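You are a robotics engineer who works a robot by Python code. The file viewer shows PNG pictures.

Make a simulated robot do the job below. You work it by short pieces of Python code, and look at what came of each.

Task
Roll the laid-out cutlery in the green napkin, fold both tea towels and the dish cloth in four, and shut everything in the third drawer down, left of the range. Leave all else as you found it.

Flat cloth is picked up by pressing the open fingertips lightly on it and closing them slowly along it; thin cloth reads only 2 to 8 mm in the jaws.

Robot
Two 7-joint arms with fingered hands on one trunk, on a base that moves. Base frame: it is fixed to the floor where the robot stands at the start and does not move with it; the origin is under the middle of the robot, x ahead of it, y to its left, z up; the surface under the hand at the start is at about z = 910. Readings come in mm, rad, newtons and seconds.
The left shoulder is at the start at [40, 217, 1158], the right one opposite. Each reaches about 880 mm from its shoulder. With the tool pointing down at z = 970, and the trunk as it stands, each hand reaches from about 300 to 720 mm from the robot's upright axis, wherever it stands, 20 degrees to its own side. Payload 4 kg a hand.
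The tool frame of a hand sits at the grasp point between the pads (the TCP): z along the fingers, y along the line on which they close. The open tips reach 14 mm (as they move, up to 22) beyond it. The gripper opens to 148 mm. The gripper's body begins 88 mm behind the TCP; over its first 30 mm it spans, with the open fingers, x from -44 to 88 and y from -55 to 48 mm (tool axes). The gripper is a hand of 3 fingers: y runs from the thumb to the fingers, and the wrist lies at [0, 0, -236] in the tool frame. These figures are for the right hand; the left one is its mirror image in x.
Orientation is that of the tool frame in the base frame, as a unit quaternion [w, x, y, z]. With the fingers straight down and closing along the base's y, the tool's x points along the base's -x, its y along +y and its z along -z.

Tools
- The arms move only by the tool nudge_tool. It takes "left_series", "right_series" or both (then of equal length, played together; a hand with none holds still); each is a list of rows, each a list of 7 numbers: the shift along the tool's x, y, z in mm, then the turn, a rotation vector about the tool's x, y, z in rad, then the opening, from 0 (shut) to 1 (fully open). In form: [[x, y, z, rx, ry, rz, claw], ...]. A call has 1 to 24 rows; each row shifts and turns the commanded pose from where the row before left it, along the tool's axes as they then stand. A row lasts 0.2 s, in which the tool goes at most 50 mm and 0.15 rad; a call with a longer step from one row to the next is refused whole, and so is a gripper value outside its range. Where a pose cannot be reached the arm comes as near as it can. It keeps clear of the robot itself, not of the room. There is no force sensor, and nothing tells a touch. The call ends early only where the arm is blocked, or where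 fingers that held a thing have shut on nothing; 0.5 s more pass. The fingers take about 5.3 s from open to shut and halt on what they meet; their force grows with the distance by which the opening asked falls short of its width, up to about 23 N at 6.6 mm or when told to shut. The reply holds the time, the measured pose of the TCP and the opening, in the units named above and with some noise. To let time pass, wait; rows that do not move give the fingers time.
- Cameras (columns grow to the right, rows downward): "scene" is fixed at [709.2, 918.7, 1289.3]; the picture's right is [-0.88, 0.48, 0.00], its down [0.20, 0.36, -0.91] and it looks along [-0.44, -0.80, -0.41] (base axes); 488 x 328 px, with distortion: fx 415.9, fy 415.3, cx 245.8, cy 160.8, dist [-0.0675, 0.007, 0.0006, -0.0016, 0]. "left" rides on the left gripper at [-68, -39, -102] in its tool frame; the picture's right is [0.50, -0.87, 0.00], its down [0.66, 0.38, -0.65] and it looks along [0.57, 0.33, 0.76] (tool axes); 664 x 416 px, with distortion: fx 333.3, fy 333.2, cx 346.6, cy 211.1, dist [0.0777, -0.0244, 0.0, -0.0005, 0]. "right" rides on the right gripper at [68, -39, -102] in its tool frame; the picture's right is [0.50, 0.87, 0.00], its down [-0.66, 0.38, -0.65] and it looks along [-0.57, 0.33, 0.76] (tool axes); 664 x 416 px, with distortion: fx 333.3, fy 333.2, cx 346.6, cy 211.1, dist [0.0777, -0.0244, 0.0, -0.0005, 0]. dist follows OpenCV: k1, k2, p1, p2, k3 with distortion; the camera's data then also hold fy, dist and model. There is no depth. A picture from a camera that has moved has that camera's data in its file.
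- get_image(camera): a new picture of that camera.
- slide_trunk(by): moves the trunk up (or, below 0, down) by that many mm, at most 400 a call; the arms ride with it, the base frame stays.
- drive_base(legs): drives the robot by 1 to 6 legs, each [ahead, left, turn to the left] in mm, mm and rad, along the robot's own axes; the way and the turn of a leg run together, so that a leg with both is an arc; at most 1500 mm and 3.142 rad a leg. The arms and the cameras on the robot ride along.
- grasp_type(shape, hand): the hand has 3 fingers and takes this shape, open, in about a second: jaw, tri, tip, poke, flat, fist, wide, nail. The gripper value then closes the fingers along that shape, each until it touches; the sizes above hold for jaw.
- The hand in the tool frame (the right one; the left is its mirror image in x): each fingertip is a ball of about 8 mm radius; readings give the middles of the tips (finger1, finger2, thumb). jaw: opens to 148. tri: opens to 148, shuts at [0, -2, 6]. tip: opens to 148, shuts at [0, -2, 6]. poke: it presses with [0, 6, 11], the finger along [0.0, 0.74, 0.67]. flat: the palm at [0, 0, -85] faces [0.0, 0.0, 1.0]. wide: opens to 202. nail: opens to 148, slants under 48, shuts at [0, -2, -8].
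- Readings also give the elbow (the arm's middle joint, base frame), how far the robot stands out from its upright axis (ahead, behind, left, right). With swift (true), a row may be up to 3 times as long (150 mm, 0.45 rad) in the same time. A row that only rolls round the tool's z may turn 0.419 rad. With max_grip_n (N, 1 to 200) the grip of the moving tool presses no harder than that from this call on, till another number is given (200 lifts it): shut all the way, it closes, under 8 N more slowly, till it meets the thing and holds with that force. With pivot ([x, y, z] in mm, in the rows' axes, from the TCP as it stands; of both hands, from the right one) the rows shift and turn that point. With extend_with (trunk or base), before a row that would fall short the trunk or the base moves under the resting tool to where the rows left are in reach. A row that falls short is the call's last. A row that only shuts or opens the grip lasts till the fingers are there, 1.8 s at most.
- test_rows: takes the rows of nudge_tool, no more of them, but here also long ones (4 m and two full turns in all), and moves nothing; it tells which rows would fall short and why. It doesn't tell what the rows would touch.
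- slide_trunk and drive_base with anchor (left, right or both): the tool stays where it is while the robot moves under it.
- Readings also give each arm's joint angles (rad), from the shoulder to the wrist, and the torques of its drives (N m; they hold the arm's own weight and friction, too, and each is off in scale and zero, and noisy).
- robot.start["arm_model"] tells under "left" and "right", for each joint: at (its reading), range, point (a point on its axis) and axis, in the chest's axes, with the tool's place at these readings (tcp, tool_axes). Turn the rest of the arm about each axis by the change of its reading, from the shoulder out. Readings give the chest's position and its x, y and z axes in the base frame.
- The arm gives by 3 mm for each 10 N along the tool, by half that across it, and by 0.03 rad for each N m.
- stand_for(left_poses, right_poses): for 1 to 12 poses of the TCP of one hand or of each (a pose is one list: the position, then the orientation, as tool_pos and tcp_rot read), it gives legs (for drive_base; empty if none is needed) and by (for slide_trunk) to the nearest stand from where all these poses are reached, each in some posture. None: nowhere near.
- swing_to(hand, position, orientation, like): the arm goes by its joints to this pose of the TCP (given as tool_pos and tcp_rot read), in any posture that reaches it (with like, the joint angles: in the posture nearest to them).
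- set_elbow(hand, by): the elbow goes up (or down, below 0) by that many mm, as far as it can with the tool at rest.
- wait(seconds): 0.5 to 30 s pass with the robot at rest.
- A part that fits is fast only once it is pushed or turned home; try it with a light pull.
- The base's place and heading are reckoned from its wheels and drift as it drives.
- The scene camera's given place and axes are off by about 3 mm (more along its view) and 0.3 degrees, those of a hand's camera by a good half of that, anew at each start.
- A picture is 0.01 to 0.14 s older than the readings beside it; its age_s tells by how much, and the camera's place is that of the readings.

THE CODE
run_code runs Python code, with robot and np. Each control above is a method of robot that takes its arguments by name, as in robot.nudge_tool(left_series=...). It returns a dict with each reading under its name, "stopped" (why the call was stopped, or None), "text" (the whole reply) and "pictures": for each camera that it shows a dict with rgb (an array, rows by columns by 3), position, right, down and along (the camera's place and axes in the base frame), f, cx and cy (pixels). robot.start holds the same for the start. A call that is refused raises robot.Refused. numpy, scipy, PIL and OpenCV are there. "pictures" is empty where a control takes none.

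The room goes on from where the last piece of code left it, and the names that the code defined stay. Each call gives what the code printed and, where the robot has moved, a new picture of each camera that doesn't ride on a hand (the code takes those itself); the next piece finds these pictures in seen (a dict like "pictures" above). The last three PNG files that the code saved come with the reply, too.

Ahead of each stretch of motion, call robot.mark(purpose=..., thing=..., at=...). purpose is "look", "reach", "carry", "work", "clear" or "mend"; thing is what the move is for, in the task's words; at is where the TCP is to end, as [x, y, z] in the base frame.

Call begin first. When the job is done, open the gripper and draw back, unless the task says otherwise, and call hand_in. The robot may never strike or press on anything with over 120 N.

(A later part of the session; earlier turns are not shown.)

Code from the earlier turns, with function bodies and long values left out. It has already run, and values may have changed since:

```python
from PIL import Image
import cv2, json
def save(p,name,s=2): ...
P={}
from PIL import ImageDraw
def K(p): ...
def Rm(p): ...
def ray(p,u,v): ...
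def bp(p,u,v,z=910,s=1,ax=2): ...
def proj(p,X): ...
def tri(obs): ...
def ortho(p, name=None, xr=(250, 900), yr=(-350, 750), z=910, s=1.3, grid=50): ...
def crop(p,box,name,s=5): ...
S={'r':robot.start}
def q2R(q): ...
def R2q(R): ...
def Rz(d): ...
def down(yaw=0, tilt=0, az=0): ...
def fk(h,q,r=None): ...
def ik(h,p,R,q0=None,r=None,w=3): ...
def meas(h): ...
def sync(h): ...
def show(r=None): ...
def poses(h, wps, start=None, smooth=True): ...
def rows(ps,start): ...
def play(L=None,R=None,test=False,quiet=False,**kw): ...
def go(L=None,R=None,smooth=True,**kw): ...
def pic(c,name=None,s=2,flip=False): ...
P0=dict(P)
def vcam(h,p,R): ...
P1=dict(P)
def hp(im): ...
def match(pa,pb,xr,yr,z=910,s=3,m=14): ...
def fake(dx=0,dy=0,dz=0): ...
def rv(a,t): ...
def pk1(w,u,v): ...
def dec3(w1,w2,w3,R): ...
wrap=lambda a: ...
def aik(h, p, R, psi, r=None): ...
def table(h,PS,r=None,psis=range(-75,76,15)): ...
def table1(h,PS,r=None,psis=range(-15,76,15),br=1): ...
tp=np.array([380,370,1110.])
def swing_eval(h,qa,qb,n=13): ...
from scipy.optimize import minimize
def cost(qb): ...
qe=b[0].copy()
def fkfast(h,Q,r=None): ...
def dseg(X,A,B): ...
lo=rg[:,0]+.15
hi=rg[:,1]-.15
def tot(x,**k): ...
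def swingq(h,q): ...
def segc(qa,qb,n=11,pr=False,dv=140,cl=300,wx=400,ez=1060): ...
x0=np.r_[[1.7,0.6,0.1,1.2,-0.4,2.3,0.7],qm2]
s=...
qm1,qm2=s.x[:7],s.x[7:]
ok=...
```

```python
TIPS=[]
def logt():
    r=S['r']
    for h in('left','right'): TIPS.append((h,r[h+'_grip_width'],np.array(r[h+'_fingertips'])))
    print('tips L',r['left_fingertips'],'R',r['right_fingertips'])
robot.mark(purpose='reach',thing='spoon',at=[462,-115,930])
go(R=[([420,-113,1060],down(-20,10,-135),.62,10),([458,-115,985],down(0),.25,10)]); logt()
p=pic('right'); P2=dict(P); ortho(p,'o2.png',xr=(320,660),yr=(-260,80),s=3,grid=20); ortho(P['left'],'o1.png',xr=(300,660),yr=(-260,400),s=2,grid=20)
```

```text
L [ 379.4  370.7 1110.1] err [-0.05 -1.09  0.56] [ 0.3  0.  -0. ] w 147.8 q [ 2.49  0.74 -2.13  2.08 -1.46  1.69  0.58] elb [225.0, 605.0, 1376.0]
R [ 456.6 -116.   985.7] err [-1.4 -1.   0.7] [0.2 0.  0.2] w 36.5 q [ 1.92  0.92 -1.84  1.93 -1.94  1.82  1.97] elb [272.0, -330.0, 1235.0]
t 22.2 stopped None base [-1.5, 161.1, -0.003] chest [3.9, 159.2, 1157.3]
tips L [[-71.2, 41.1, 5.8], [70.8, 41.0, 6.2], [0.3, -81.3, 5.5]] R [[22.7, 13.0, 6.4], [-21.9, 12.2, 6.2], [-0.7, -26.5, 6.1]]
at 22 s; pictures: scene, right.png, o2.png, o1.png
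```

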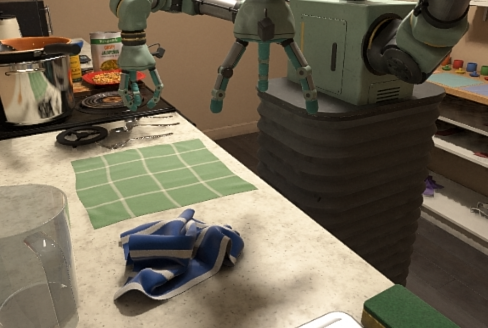

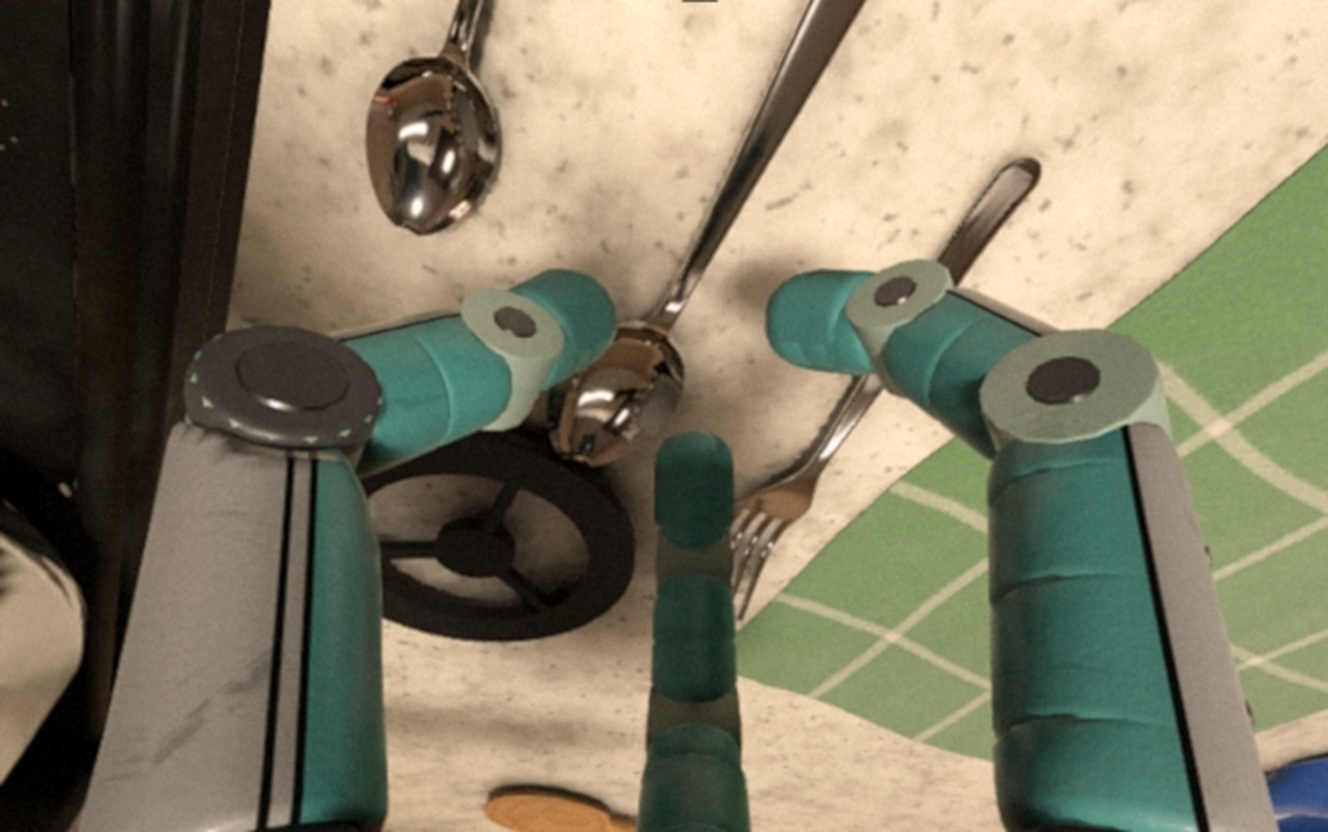

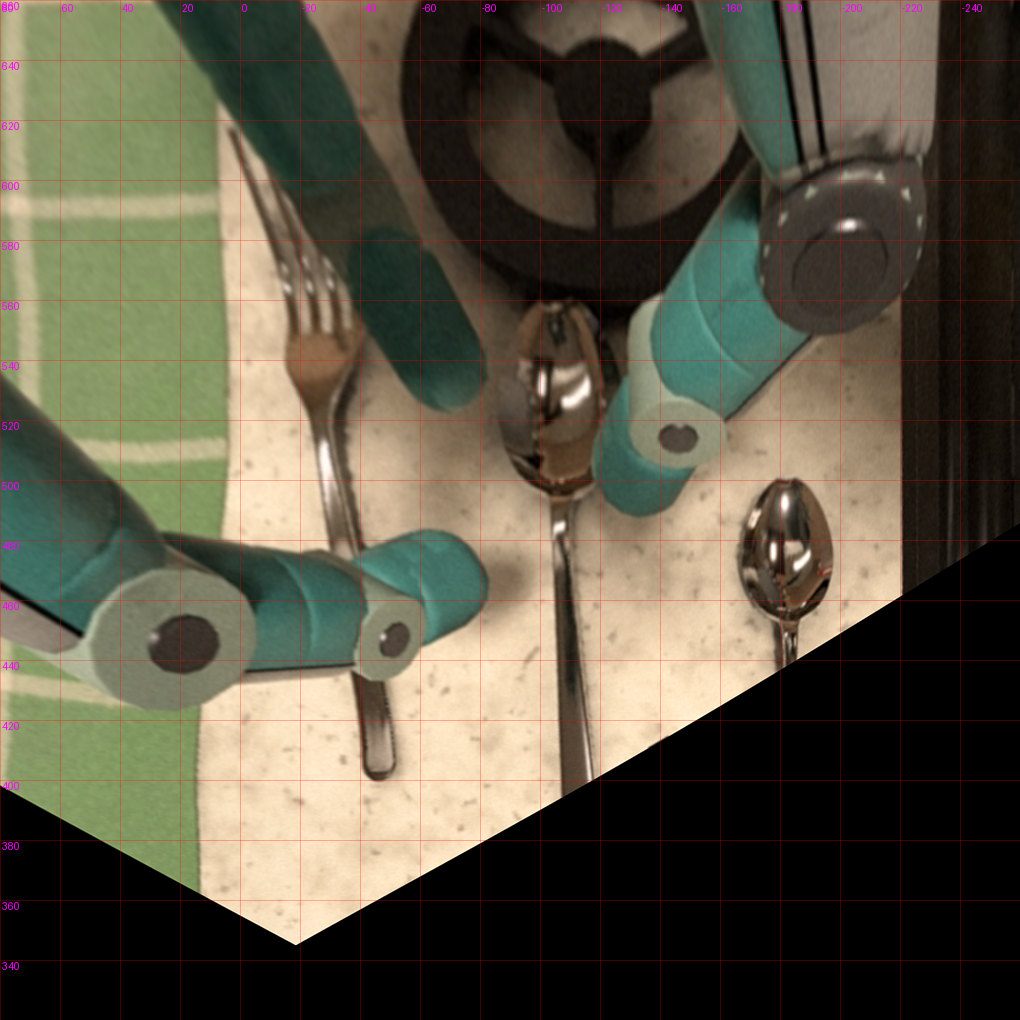

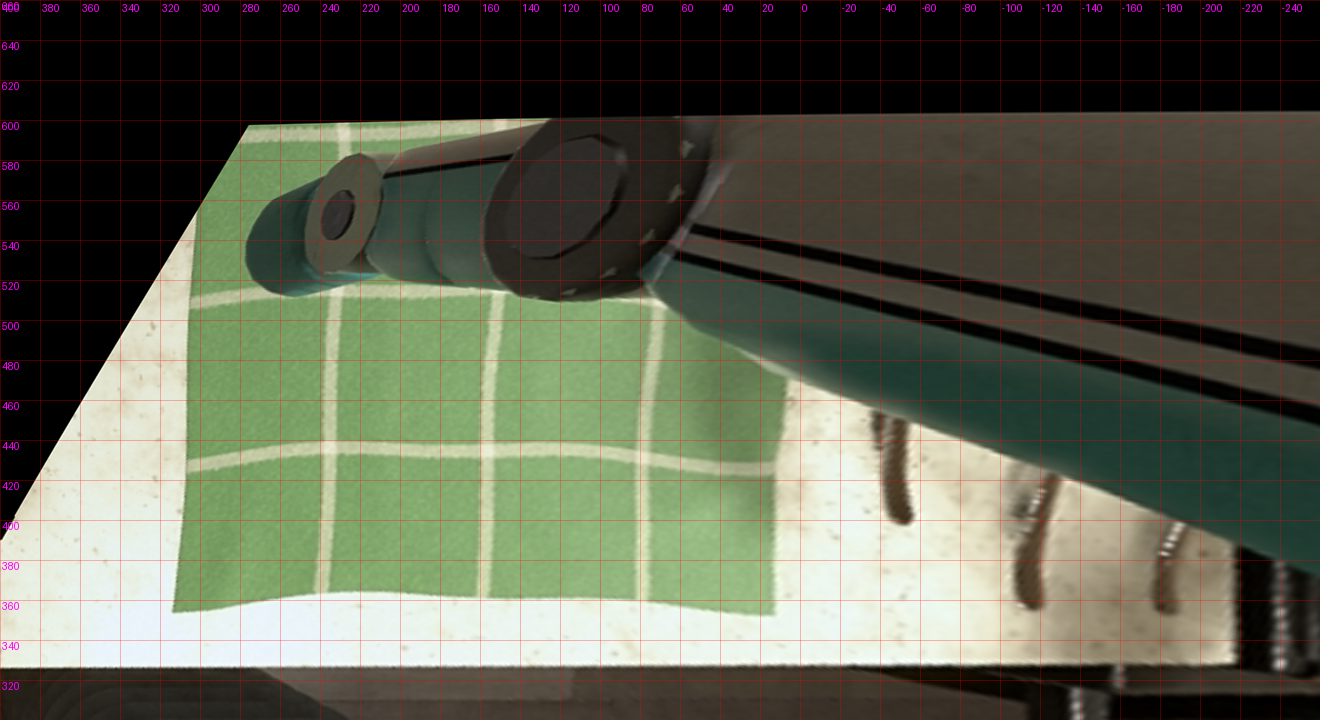

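```python
vc=vcam('right',[0,0,0],np.eye(3))
print('thumb joints',bp(vc,515,322,9.5,2,0),bp(vc,292,373,11,2,0),'open',bp(vc,183,182,9.5,2,0),bp(vc,143,363,11,2,0))
print(proj(vc,[[0,-26.5,6],[22.7,13,6],[-22,12.5,6]])*2)
p=P2['right']
print('spoon neck',tri([(p,665,326,2),(P1['right'],975,464,2)]))
print('spoon tip',tri([(p,583,466,2),(P1['right'],1003,563,2)]))
print('tsp neck',tri([(p,455,60,2),(P1['right'],830,418,2)]))
print('tsp tip',tri([(p,420,234,2),(P1['right'],851,485,2)]))
print('fork end',tri([(p,1034,160,2),(P1['right'],1099,270,2)]), tri([(p,1034,160,2),(P2['left'],996,598,2)]))
print('fork neck',tri([(p,809,472,2),(P0['right'],424,240,2)]))
for reg in[((400,450),(-95,-65)),((380,400),(-40,0)),((420,470),(-165,-130))]: print(match(p,P1['right'],*reg))
print(match(p,P2['left'],(372,400),(-30,30)))
```

```text
thumb joints [  9.5  -35.13 -18.74] [ 11.   -53.71 -45.54] open [  9.5  -75.54 -20.54] [ 11.   -63.71 -50.86]
[[568.3  307.16]
 [813.66 307.84]
 [691.41 457.13]]
spoon neck (array([ 479.88, -110.97,  930.5 ]), [0.0, 0.0])
spoon tip (array([ 538.63, -109.02,  932.98]), [0.2, 0.2])
tsp neck (array([ 448.57, -181.06,  921.07]), [0.2, 0.2])
tsp tip (array([ 484.87, -175.42,  934.17]), [0.0, 0.0])
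fork end (array([399.72, -49.01, 914.47]), [0.1, 0.1]) (array([399.5 , -48.12, 912.98]), [0.3, 0.3])
fork neck (array([515.12, -33.73, 919.33]), [0.6, 0.6])
(0.38, np.float64(-0.0), np.float64(-1.7), (array([424.21, -81.26, 912.77]), [0.2, 0.2]))
(0.17, np.float64(-14.0), np.float64(5.3), (array([384.72, -11.72, 895.66]), [5.7, 5.7]))
(0.16, np.float64(-0.3), np.float64(-2.0), (array([ 443.06, -147.84,  914.82]), [0.4, 0.4]))
(0.82, np.float64(-2.0), np.float64(-0.0), (array([385.  ,   0.04, 910.07]), [1.0, 1.0]))
at 22 s; pictures: none, as the robot has not moved
```

```python
sync('right'); sync('left')
robot.mark(purpose='reach',thing='spoon',at=[463,-108,928])
go(R=[([463,-108,945],down(1.5),.18,3),([463,-108,928],None,.17,3),(None,None,0,1)],max_grip_n=12); logt()
p=pic('right')
```

```text
L [ 379.   371.3 1110. ] err [-0.4  0.6 -0.1] [0. 0. 0.] w 147.8 q [ 2.49  0.75 -2.13  2.08 -1.46  1.69  0.58] elb [225.0, 606.0, 1376.0]
R [ 462.8 -108.4  927.4] err [-0.2 -0.4 -0.6] [-0.1 -0.3 -0.4] w 1.4 q [ 1.79  0.9  -1.85  1.93 -2.01  1.71  2.04] elb [285.0, -325.0, 1204.0]
t 26.0 stopped None base [-1.5, 161.1, -0.003] chest [3.9, 159.3, 1157.3]
tips L [[-71.2, 41.1, 5.8], [70.8, 41.0, 6.2], [0.3, -81.3, 5.5]] R [[5.5, 2.3, 5.7], [-5.6, 2.8, 5.5], [0.8, -6.9, 5.1]]
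at 26 s; pictures: scene, right.png
```

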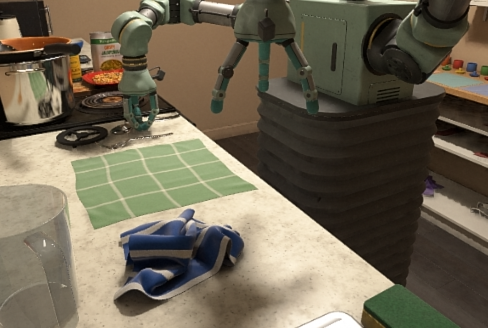

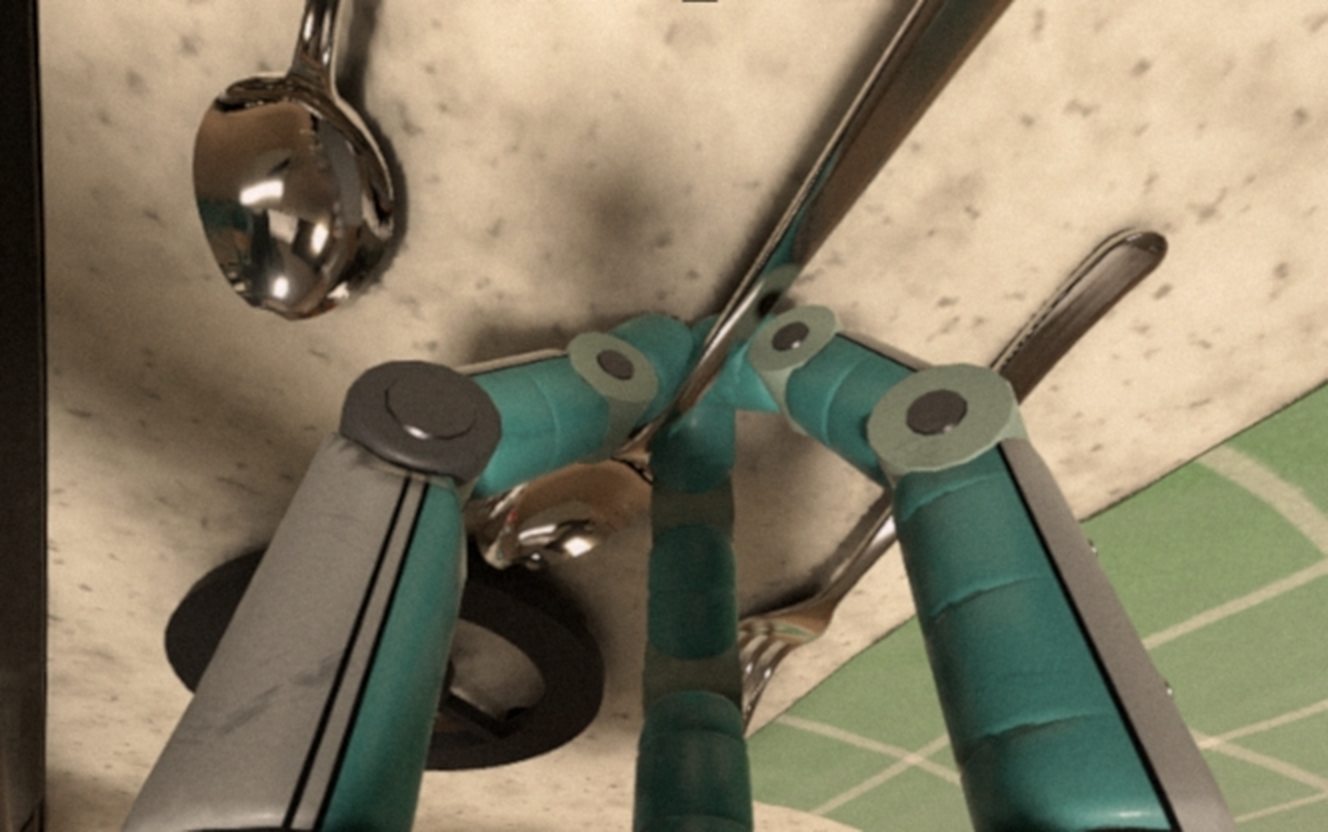

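```python
sc=pic('scene',''); crop(sc,(70,85,190,155),'c3.png',12)
print(proj(sc,[[463,-108,921]])-[70,85])
ortho(P['right'],'o2.png',xr=(400,600),yr=(-220,0),s=4,grid=10,z=928)
for reg in[((420,450),(-90,-65)),((440,470),(-165,-140))]: print(match(P['right'],P2['right'],*reg))
print(match(P['right'],P2['right'],(455,500),(-205,-165),z=920))
print(match(P['right'],P2['right'],(465,500),(-218,-203)))
```

```text
[[67.69 42.93]]
(0.49, np.float64(5.0), np.float64(-1.7), (array([435.97, -80.85, 914.98]), [2.6, 2.6]))
(0.48, np.float64(-0.3), np.float64(0.3), (array([ 453.43, -152.32,  913.24]), [0.1, 0.1]))
(0.76, np.float64(-2.0), np.float64(0.3), (array([ 472.57, -183.27,  926.21]), [0.4, 0.4]))
(0.64, np.float64(-0.7), np.float64(1.0), (array([ 479.68, -208.37,  913.99]), [0.1, 0.1]))
at 26 s; pictures: c3.png, o2.png
```

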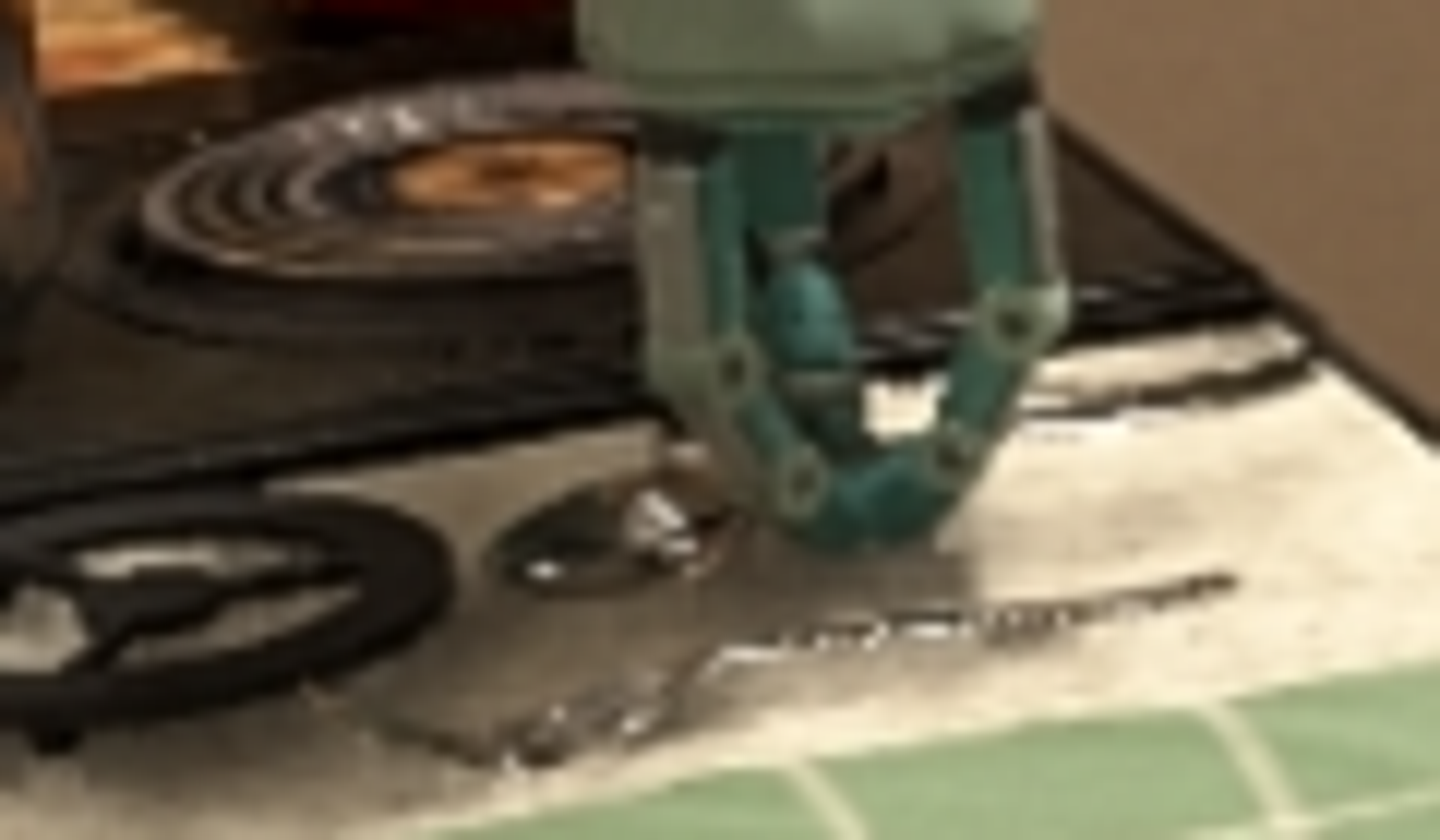

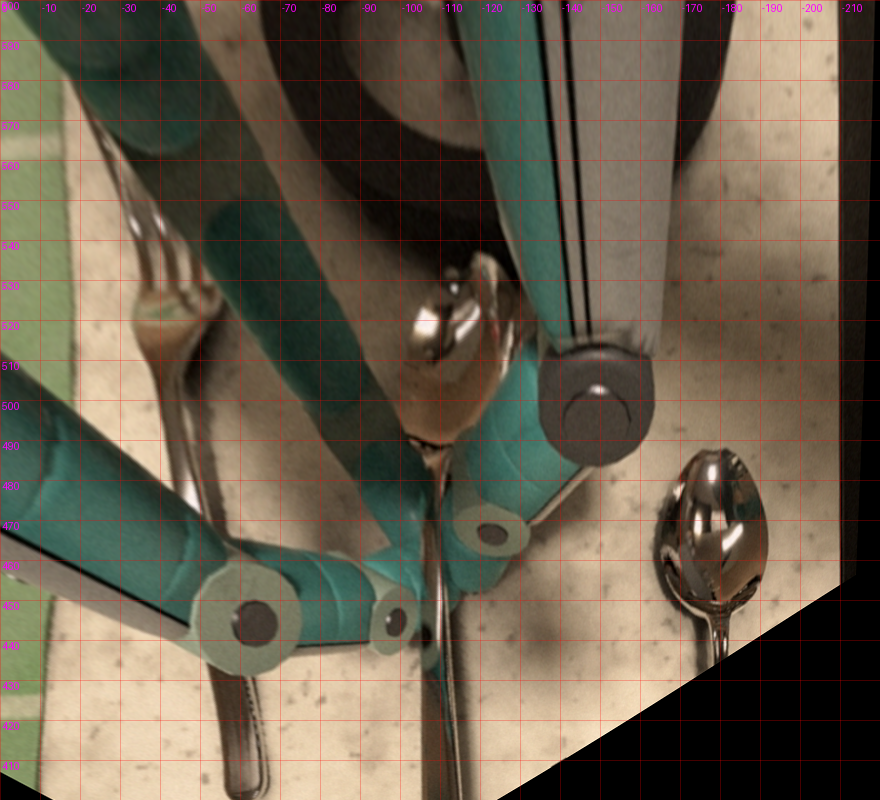

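```python
ZC=913.5
robot.mark(purpose='mend',thing='spoon',at=[465,-108,934])
go(R=[([463,-108,928],None,.08,2),([465,-108,934],None,.17,3)]); logt()
p=pic('right'); ortho(P['right'],'o2.png',xr=(400,600),yr=(-220,0),s=4,grid=10,z=928)
sc=pic('scene',''); crop(sc,(70,85,190,155),'c3.png',12)
```

```text
L [ 379.   371.4 1110. ] err [-0.4  0.7 -0.1] [0. 0. 0.] w 147.8 q [ 2.49  0.75 -2.13  2.08 -1.46  1.69  0.58] elb [225.0, 606.0, 1376.0]
R [ 465.4 -107.   934.3] err [0.4 1.  0.3] [ 0.  -0.3 -0.4] w 25.2 q [ 1.8   0.89 -1.84  1.92 -2.    1.72  2.03] elb [286.0, -323.0, 1208.0]
t 28.3 stopped None base [-1.5, 161.1, -0.003] chest [3.9, 159.4, 1157.3]
tips L [[-71.2, 41.1, 5.8], [70.8, 41.0, 6.2], [0.3, -81.3, 5.5]] R [[18.0, 10.2, 6.3], [-18.4, 9.7, 6.1], [-0.3, -20.3, 6.0]]
at 28 s; pictures: scene, right.png, o2.png, c3.png
```

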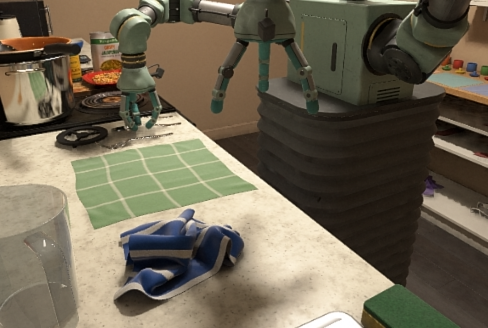

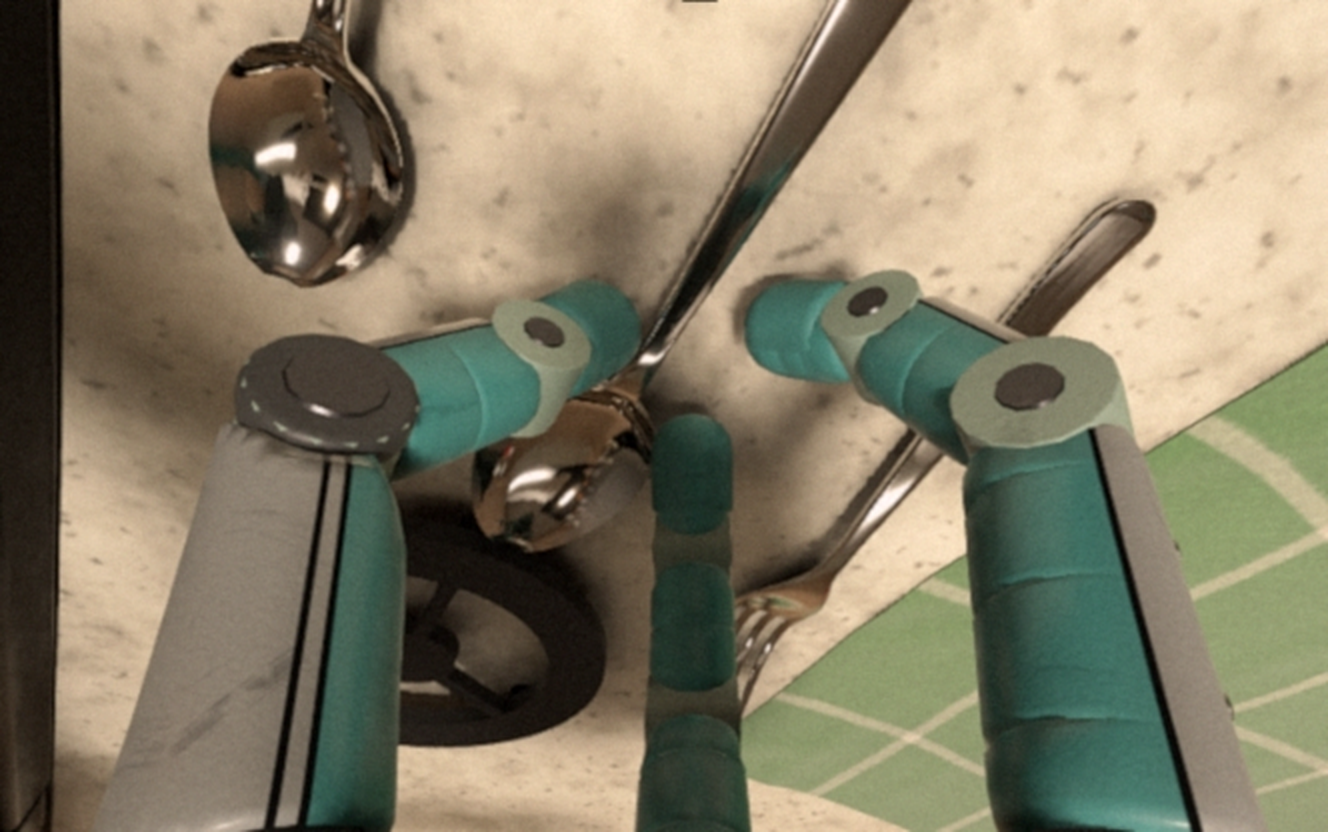

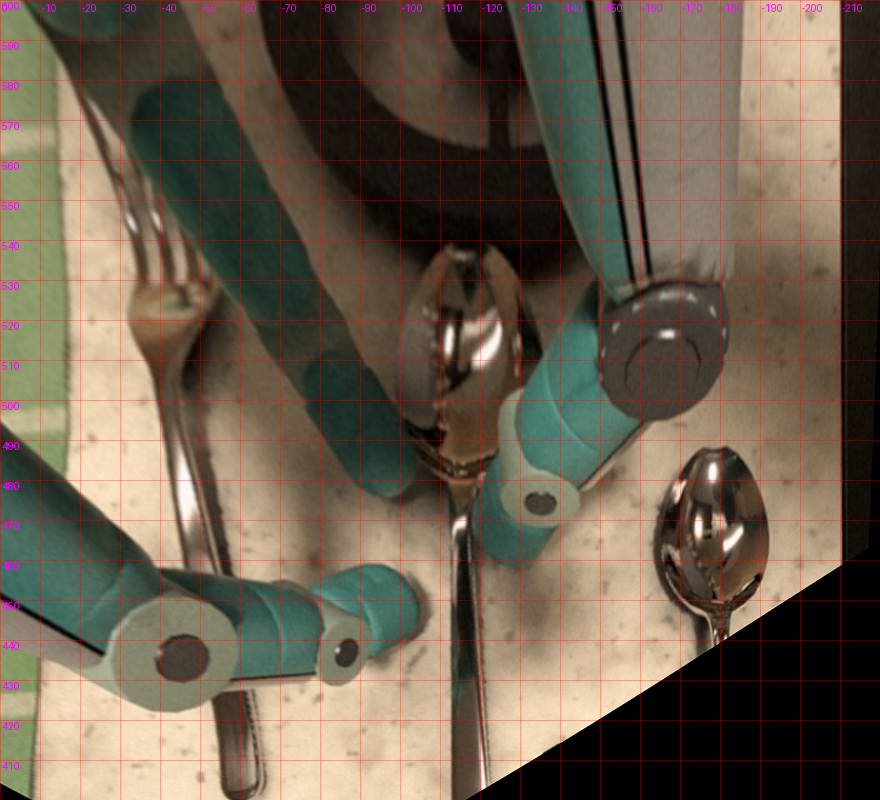

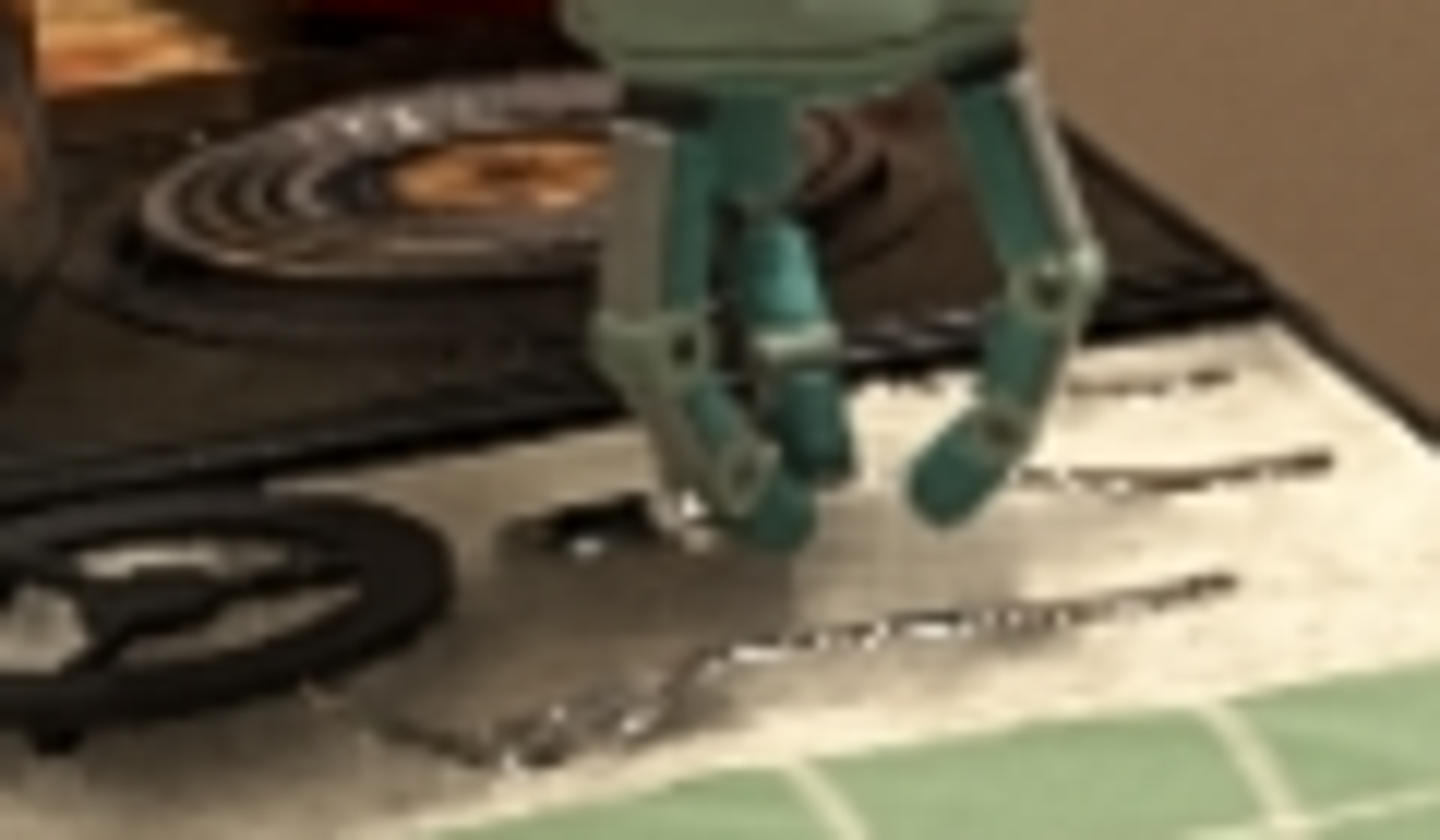

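```python
def line_y(p,xs,y0,z,hw=10):
    im=ortho(p,None,(xs[0]-5,xs[-1]+5),(y0-hw,y0+hw),z,6); return im
ims=[]
for z in(920,928):
  for p_ in(P1['right'],P2['right']):
    ortho(p_,'t.png',xr=(390,510),yr=(-125,-95),s=8,grid=5,z=z); ims.append(np.array(Image.open('t.png')))
Image.fromarray(np.hstack(ims)).save('o1.png')
ims=[]
for z in(918,926):
  for p_ in(P1['right'],P2['right']):
    ortho(p_,'t.png',xr=(390,510),yr=(-200,-165),s=8,grid=5,z=z); ims.append(np.array(Image.open('t.png')))
Image.fromarray(np.hstack(ims)).save('o2.png')
# side profile from the scene camera on vertical planes
def side(p,y,xr,zr,s=8):
    vv,uu=np.mgrid[0:int((zr[1]-zr[0])*s),0:int((xr[1]-xr[0])*s)]; yy=y(xr[0]+uu/s) if callable(y) else y+0*uu
    uv=proj(p,np.c_[(xr[0]+uu/s).ravel(),yy.ravel(),(zr[1]-vv/s).ravel()]).astype(np.float32)
    im=cv2.remap(np.asarray(p['rgb']).astype(np.uint8),uv[:,0].reshape(uu.shape),uv[:,1].reshape(uu.shape),cv2.INTER_CUBIC)
    I=Image.fromarray(im); d=ImageDraw.Draw(I,'RGBA')
    for z in range(int(np.ceil(zr[0]/10)*10),zr[1],10): d.line([(0,(zr[1]-z)*s),(I.width,(zr[1]-z)*s)],fill=(255,0,0,70)); d.text((2,(zr[1]-z)*s),str(z),fill=(255,0,255))
    for x in range(int(np.ceil(xr[0]/20)*20),xr[1],20): d.line([((x-xr[0])*s,0),((x-xr[0])*s,I.height)],fill=(255,0,0,70)); d.text(((x-xr[0])*s,2),str(x),fill=(255,0,255))
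    return np.array(I)
avg=dict(P0['scene']); avg['rgb']=np.mean([P0['scene']['rgb'],robot.start['pictures']['scene']['rgb'],P1['scene']['rgb']],0)
Image.fromarray(np.vstack([side(avg,lambda x:-49+(x-400)*.133,(330,600),(900,945),5),side(avg,-113,(330,600),(900,945),5),side(avg,-182,(330,600),(900,945),5)])).save('o3.png')
```

```text
at 28 s; pictures: t.png, o2.png, o3.png
```

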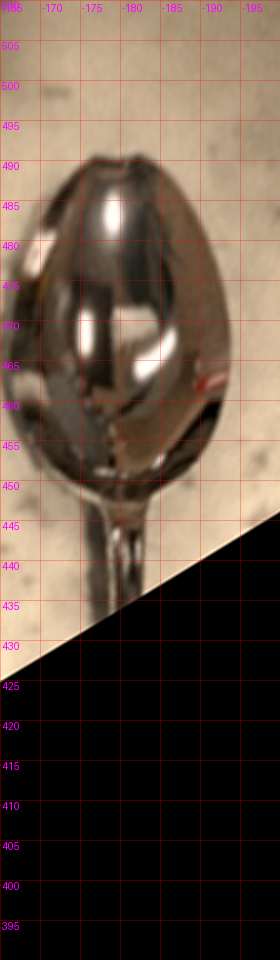

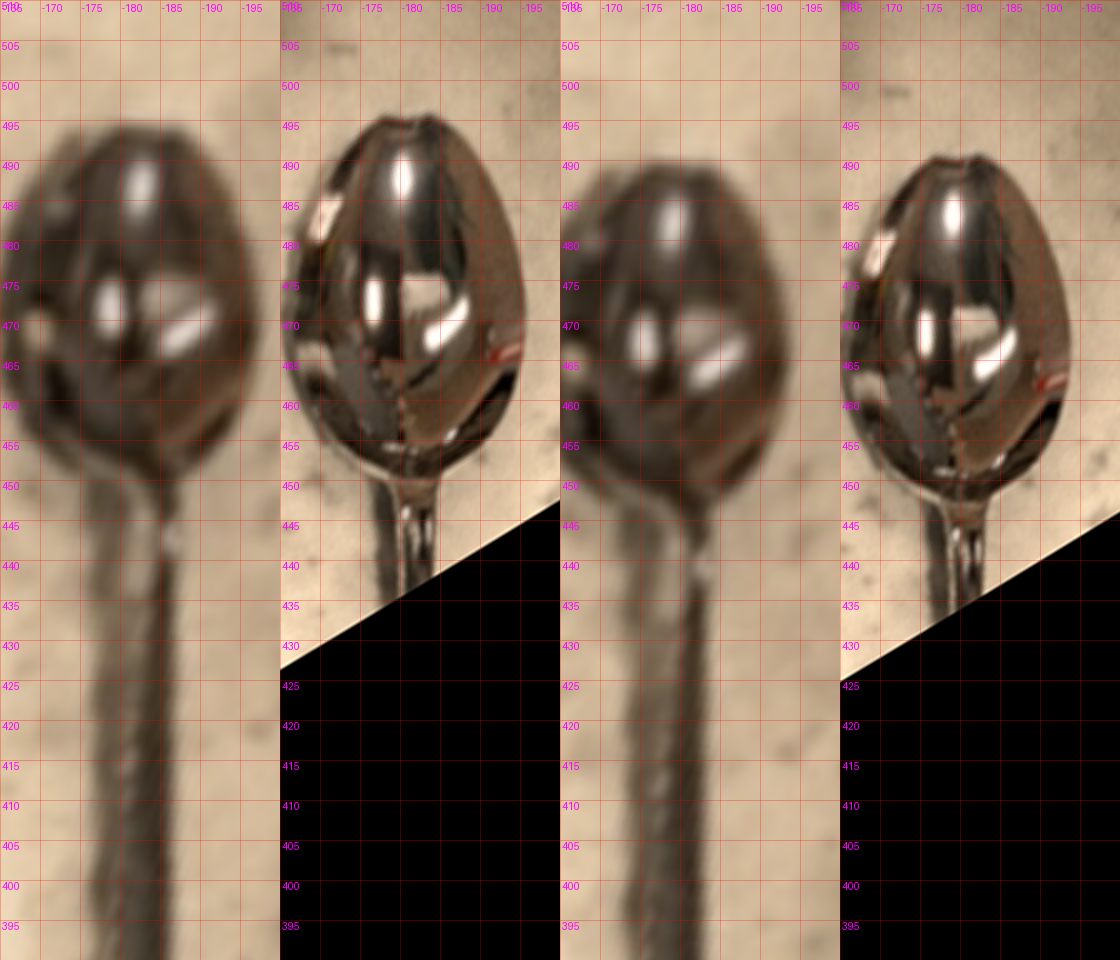

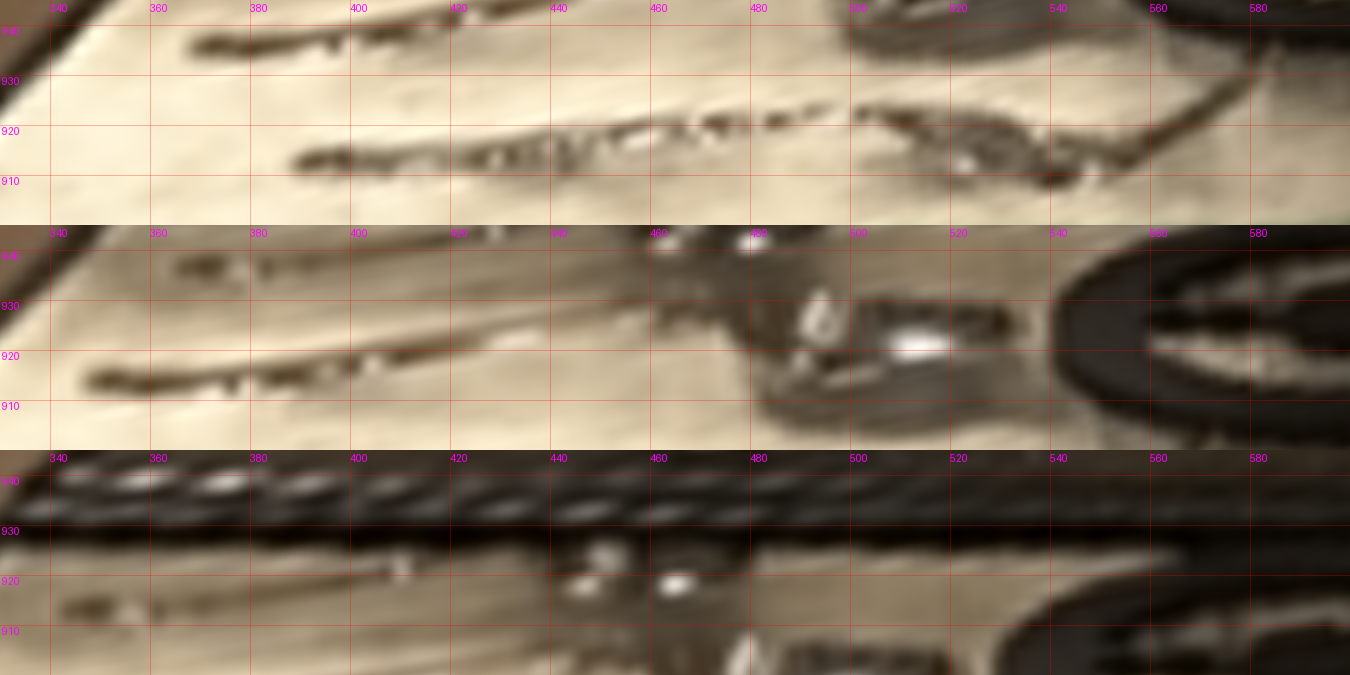

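```python
robot.mark(purpose='reach',thing='spoon',at=[462,-112.5,935.5])
go(R=[([462,-113,935.5],down(1.5,6,0),.14,2),(None,None,0,1)],max_grip_n=5); logt()
p=pic('right')
```

```text
L [ 378.6  371.5 1110. ] err [-0.8  0.8 -0.1] [0. 0. 0.] w 147.8 q [ 2.49  0.75 -2.13  2.08 -1.46  1.69  0.58] elb [225.0, 606.0, 1375.0]
R [ 461.5 -112.5  937.7] err [-0.5  0.5  2.2] [-0.1 -0.1 -0.4] w 2.6 q [ 1.83  0.95 -1.87  2.03 -2.06  1.65  2.12] elb [270.0, -336.0, 1211.0]
t 30.6 stopped None base [-1.5, 161.1, -0.003] chest [3.2, 159.6, 1157.2]
tips L [[-71.2, 41.1, 5.8], [70.8, 41.0, 6.2], [0.3, -81.3, 5.5]] R [[6.3, 3.4, 4.2], [-5.9, 2.8, 5.3], [0.0, -8.8, 6.5]]
at 31 s; pictures: scene, right.png
```

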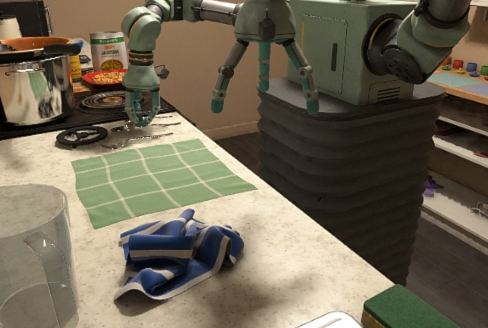

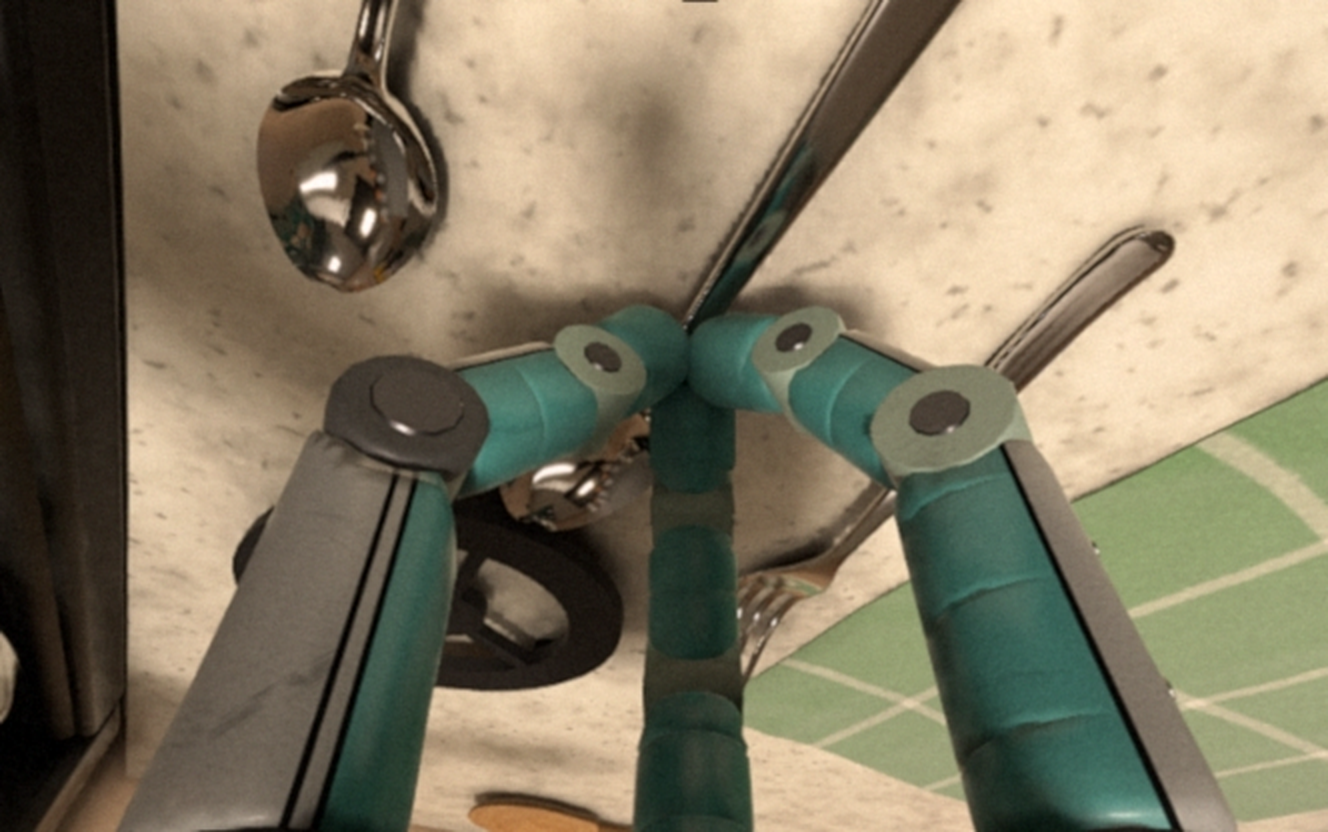

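```python
robot.mark(purpose='mend',thing='spoon',at=[463,-112.5,929])
go(R=[(None,None,.14,1),([463,-113,929.3],down(1.5,8,0),.14,2),(None,None,0,1)],max_grip_n=5); logt()
p=pic('right'); sc=pic('scene',''); crop(sc,(70,85,190,155),'c3.png',12)
```

```text
L [ 379.   371.3 1109.9] err [-0.4  0.6 -0.2] [0. 0. 0.] w 147.8 q [ 2.49  0.75 -2.13  2.08 -1.46  1.69  0.58] elb [225.0, 606.0, 1375.0]
R [ 462.9 -112.   930. ] err [-0.1  1.   0.7] [-0.3 -0.2 -0.4] w 4.8 q [ 1.81  0.96 -1.87  2.06 -2.11  1.62  2.17] elb [269.0, -339.0, 1206.0]
t 33.5 stopped None base [-1.5, 161.1, -0.003] chest [3.8, 159.3, 1157.2]
tips L [[-71.2, 41.1, 5.8], [70.8, 41.0, 6.2], [0.3, -81.3, 5.5]] R [[4.7, 1.8, 6.0], [-7.2, 3.4, 5.4], [-0.3, -12.6, 4.4]]
at 34 s; pictures: scene, right.png, c3.png
```

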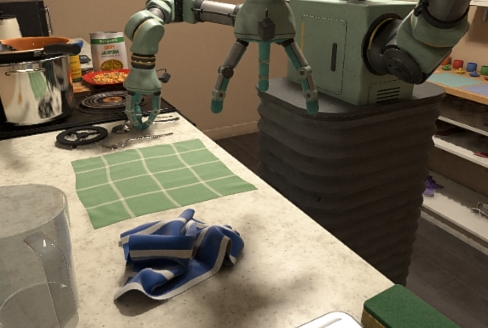

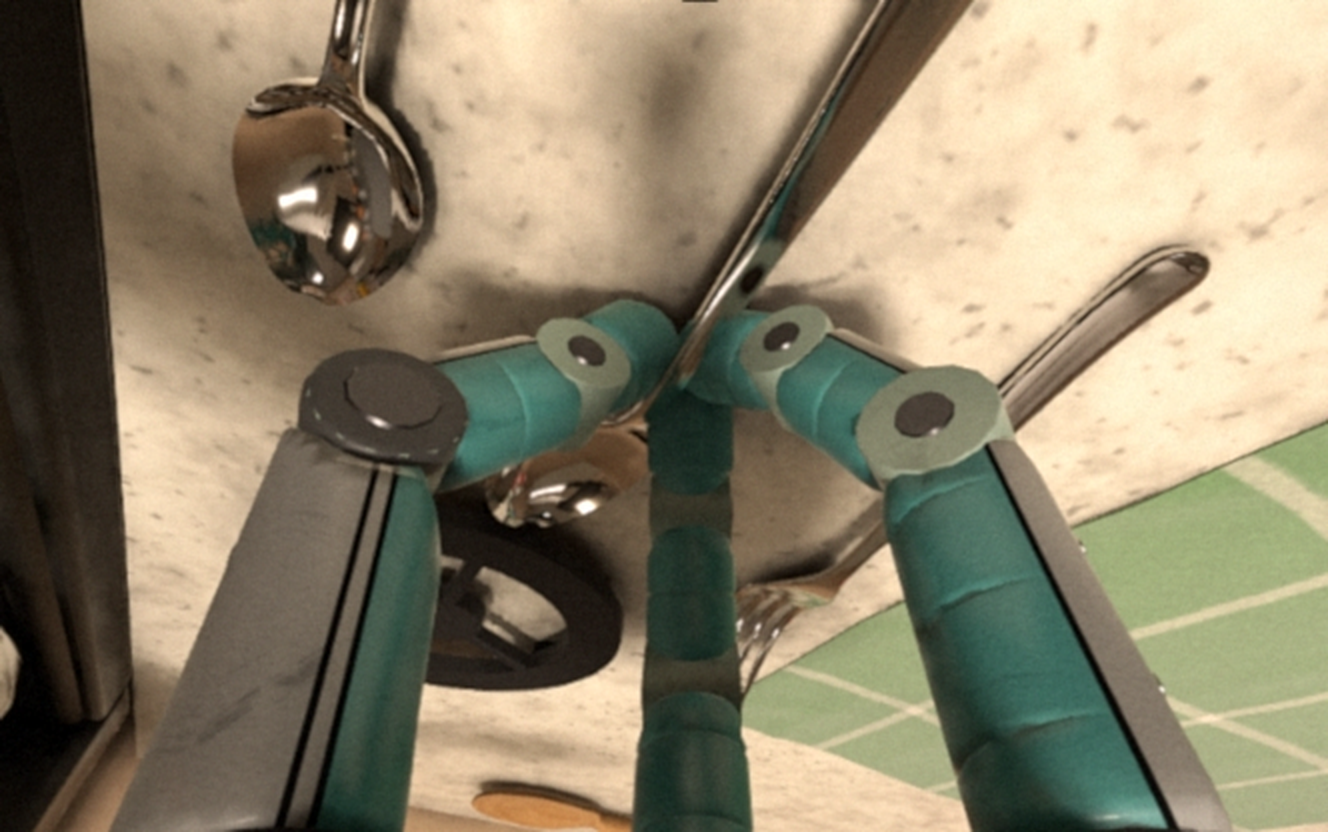

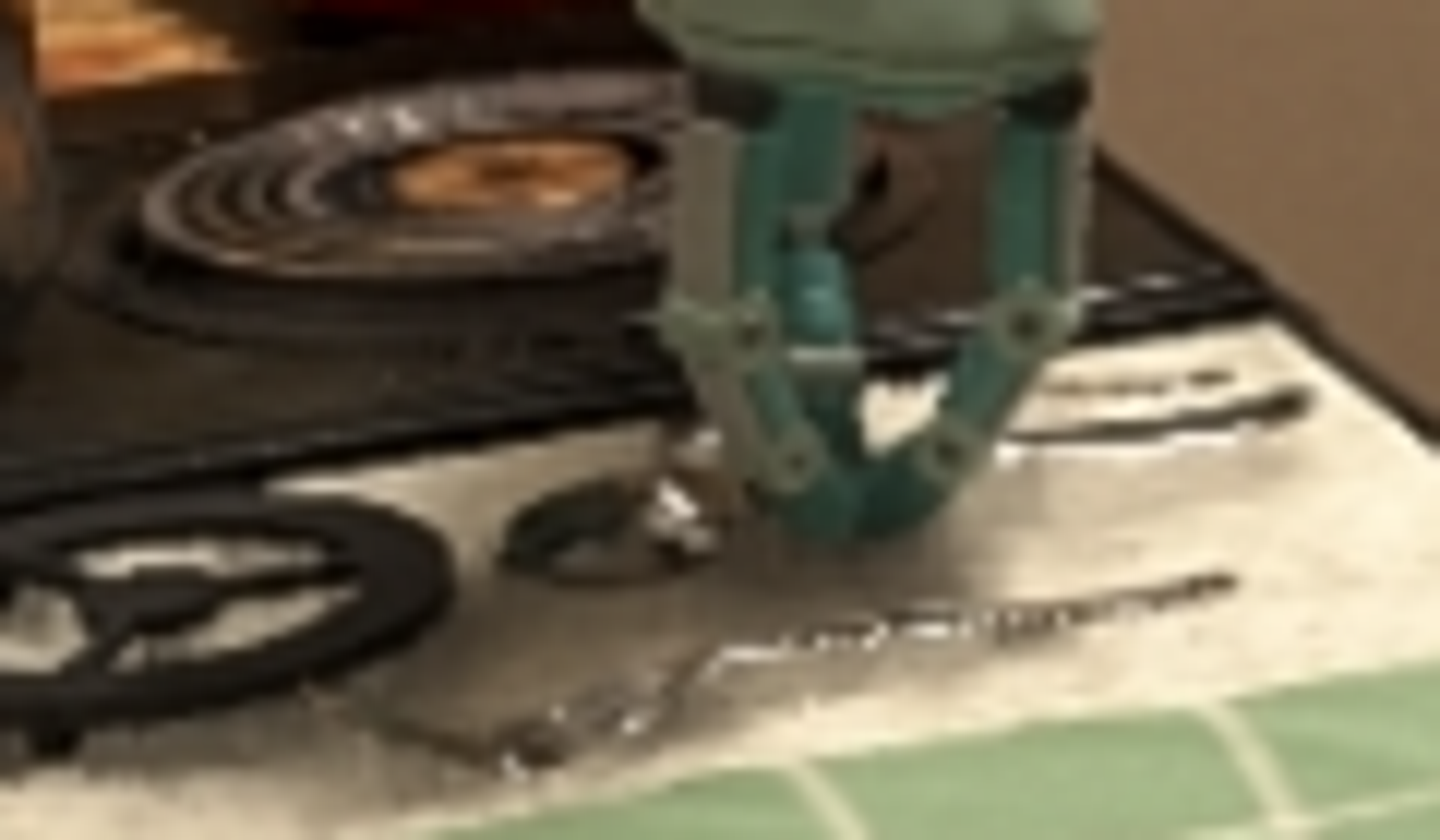

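```python
robot.mark(purpose='carry',thing='spoon',at=[455,170,935])
go(R=[([462,-112,961],None,None,4)]); logt()
p=pic('right'); sc=pic('scene',''); crop(sc,(70,75,190,145),'c3.png',12)
```

```text
L [ 379.   371.3 1109.9] err [-0.4  0.6 -0.2] [0. 0. 0.] w 147.8 q [ 2.49  0.75 -2.13  2.08 -1.46  1.69  0.58] elb [225.0, 606.0, 1375.0]
R [ 462.  -111.4  961.5] err [0.  0.6 0.5] [-0.3 -0.2 -0.4] w 4.6 q [ 1.88  0.96 -1.85  2.06 -2.07  1.69  2.13] elb [265.0, -339.0, 1221.0]
t 34.8 stopped None base [-1.5, 161.1, -0.003] chest [3.7, 159.3, 1157.2]
tips L [[-71.2, 41.1, 5.8], [70.8, 41.0, 6.2], [0.3, -81.3, 5.5]] R [[4.7, 1.8, 6.0], [-7.2, 3.4, 5.4], [0.4, -10.9, 4.6]]
at 35 s; pictures: scene, right.png, c3.png
```

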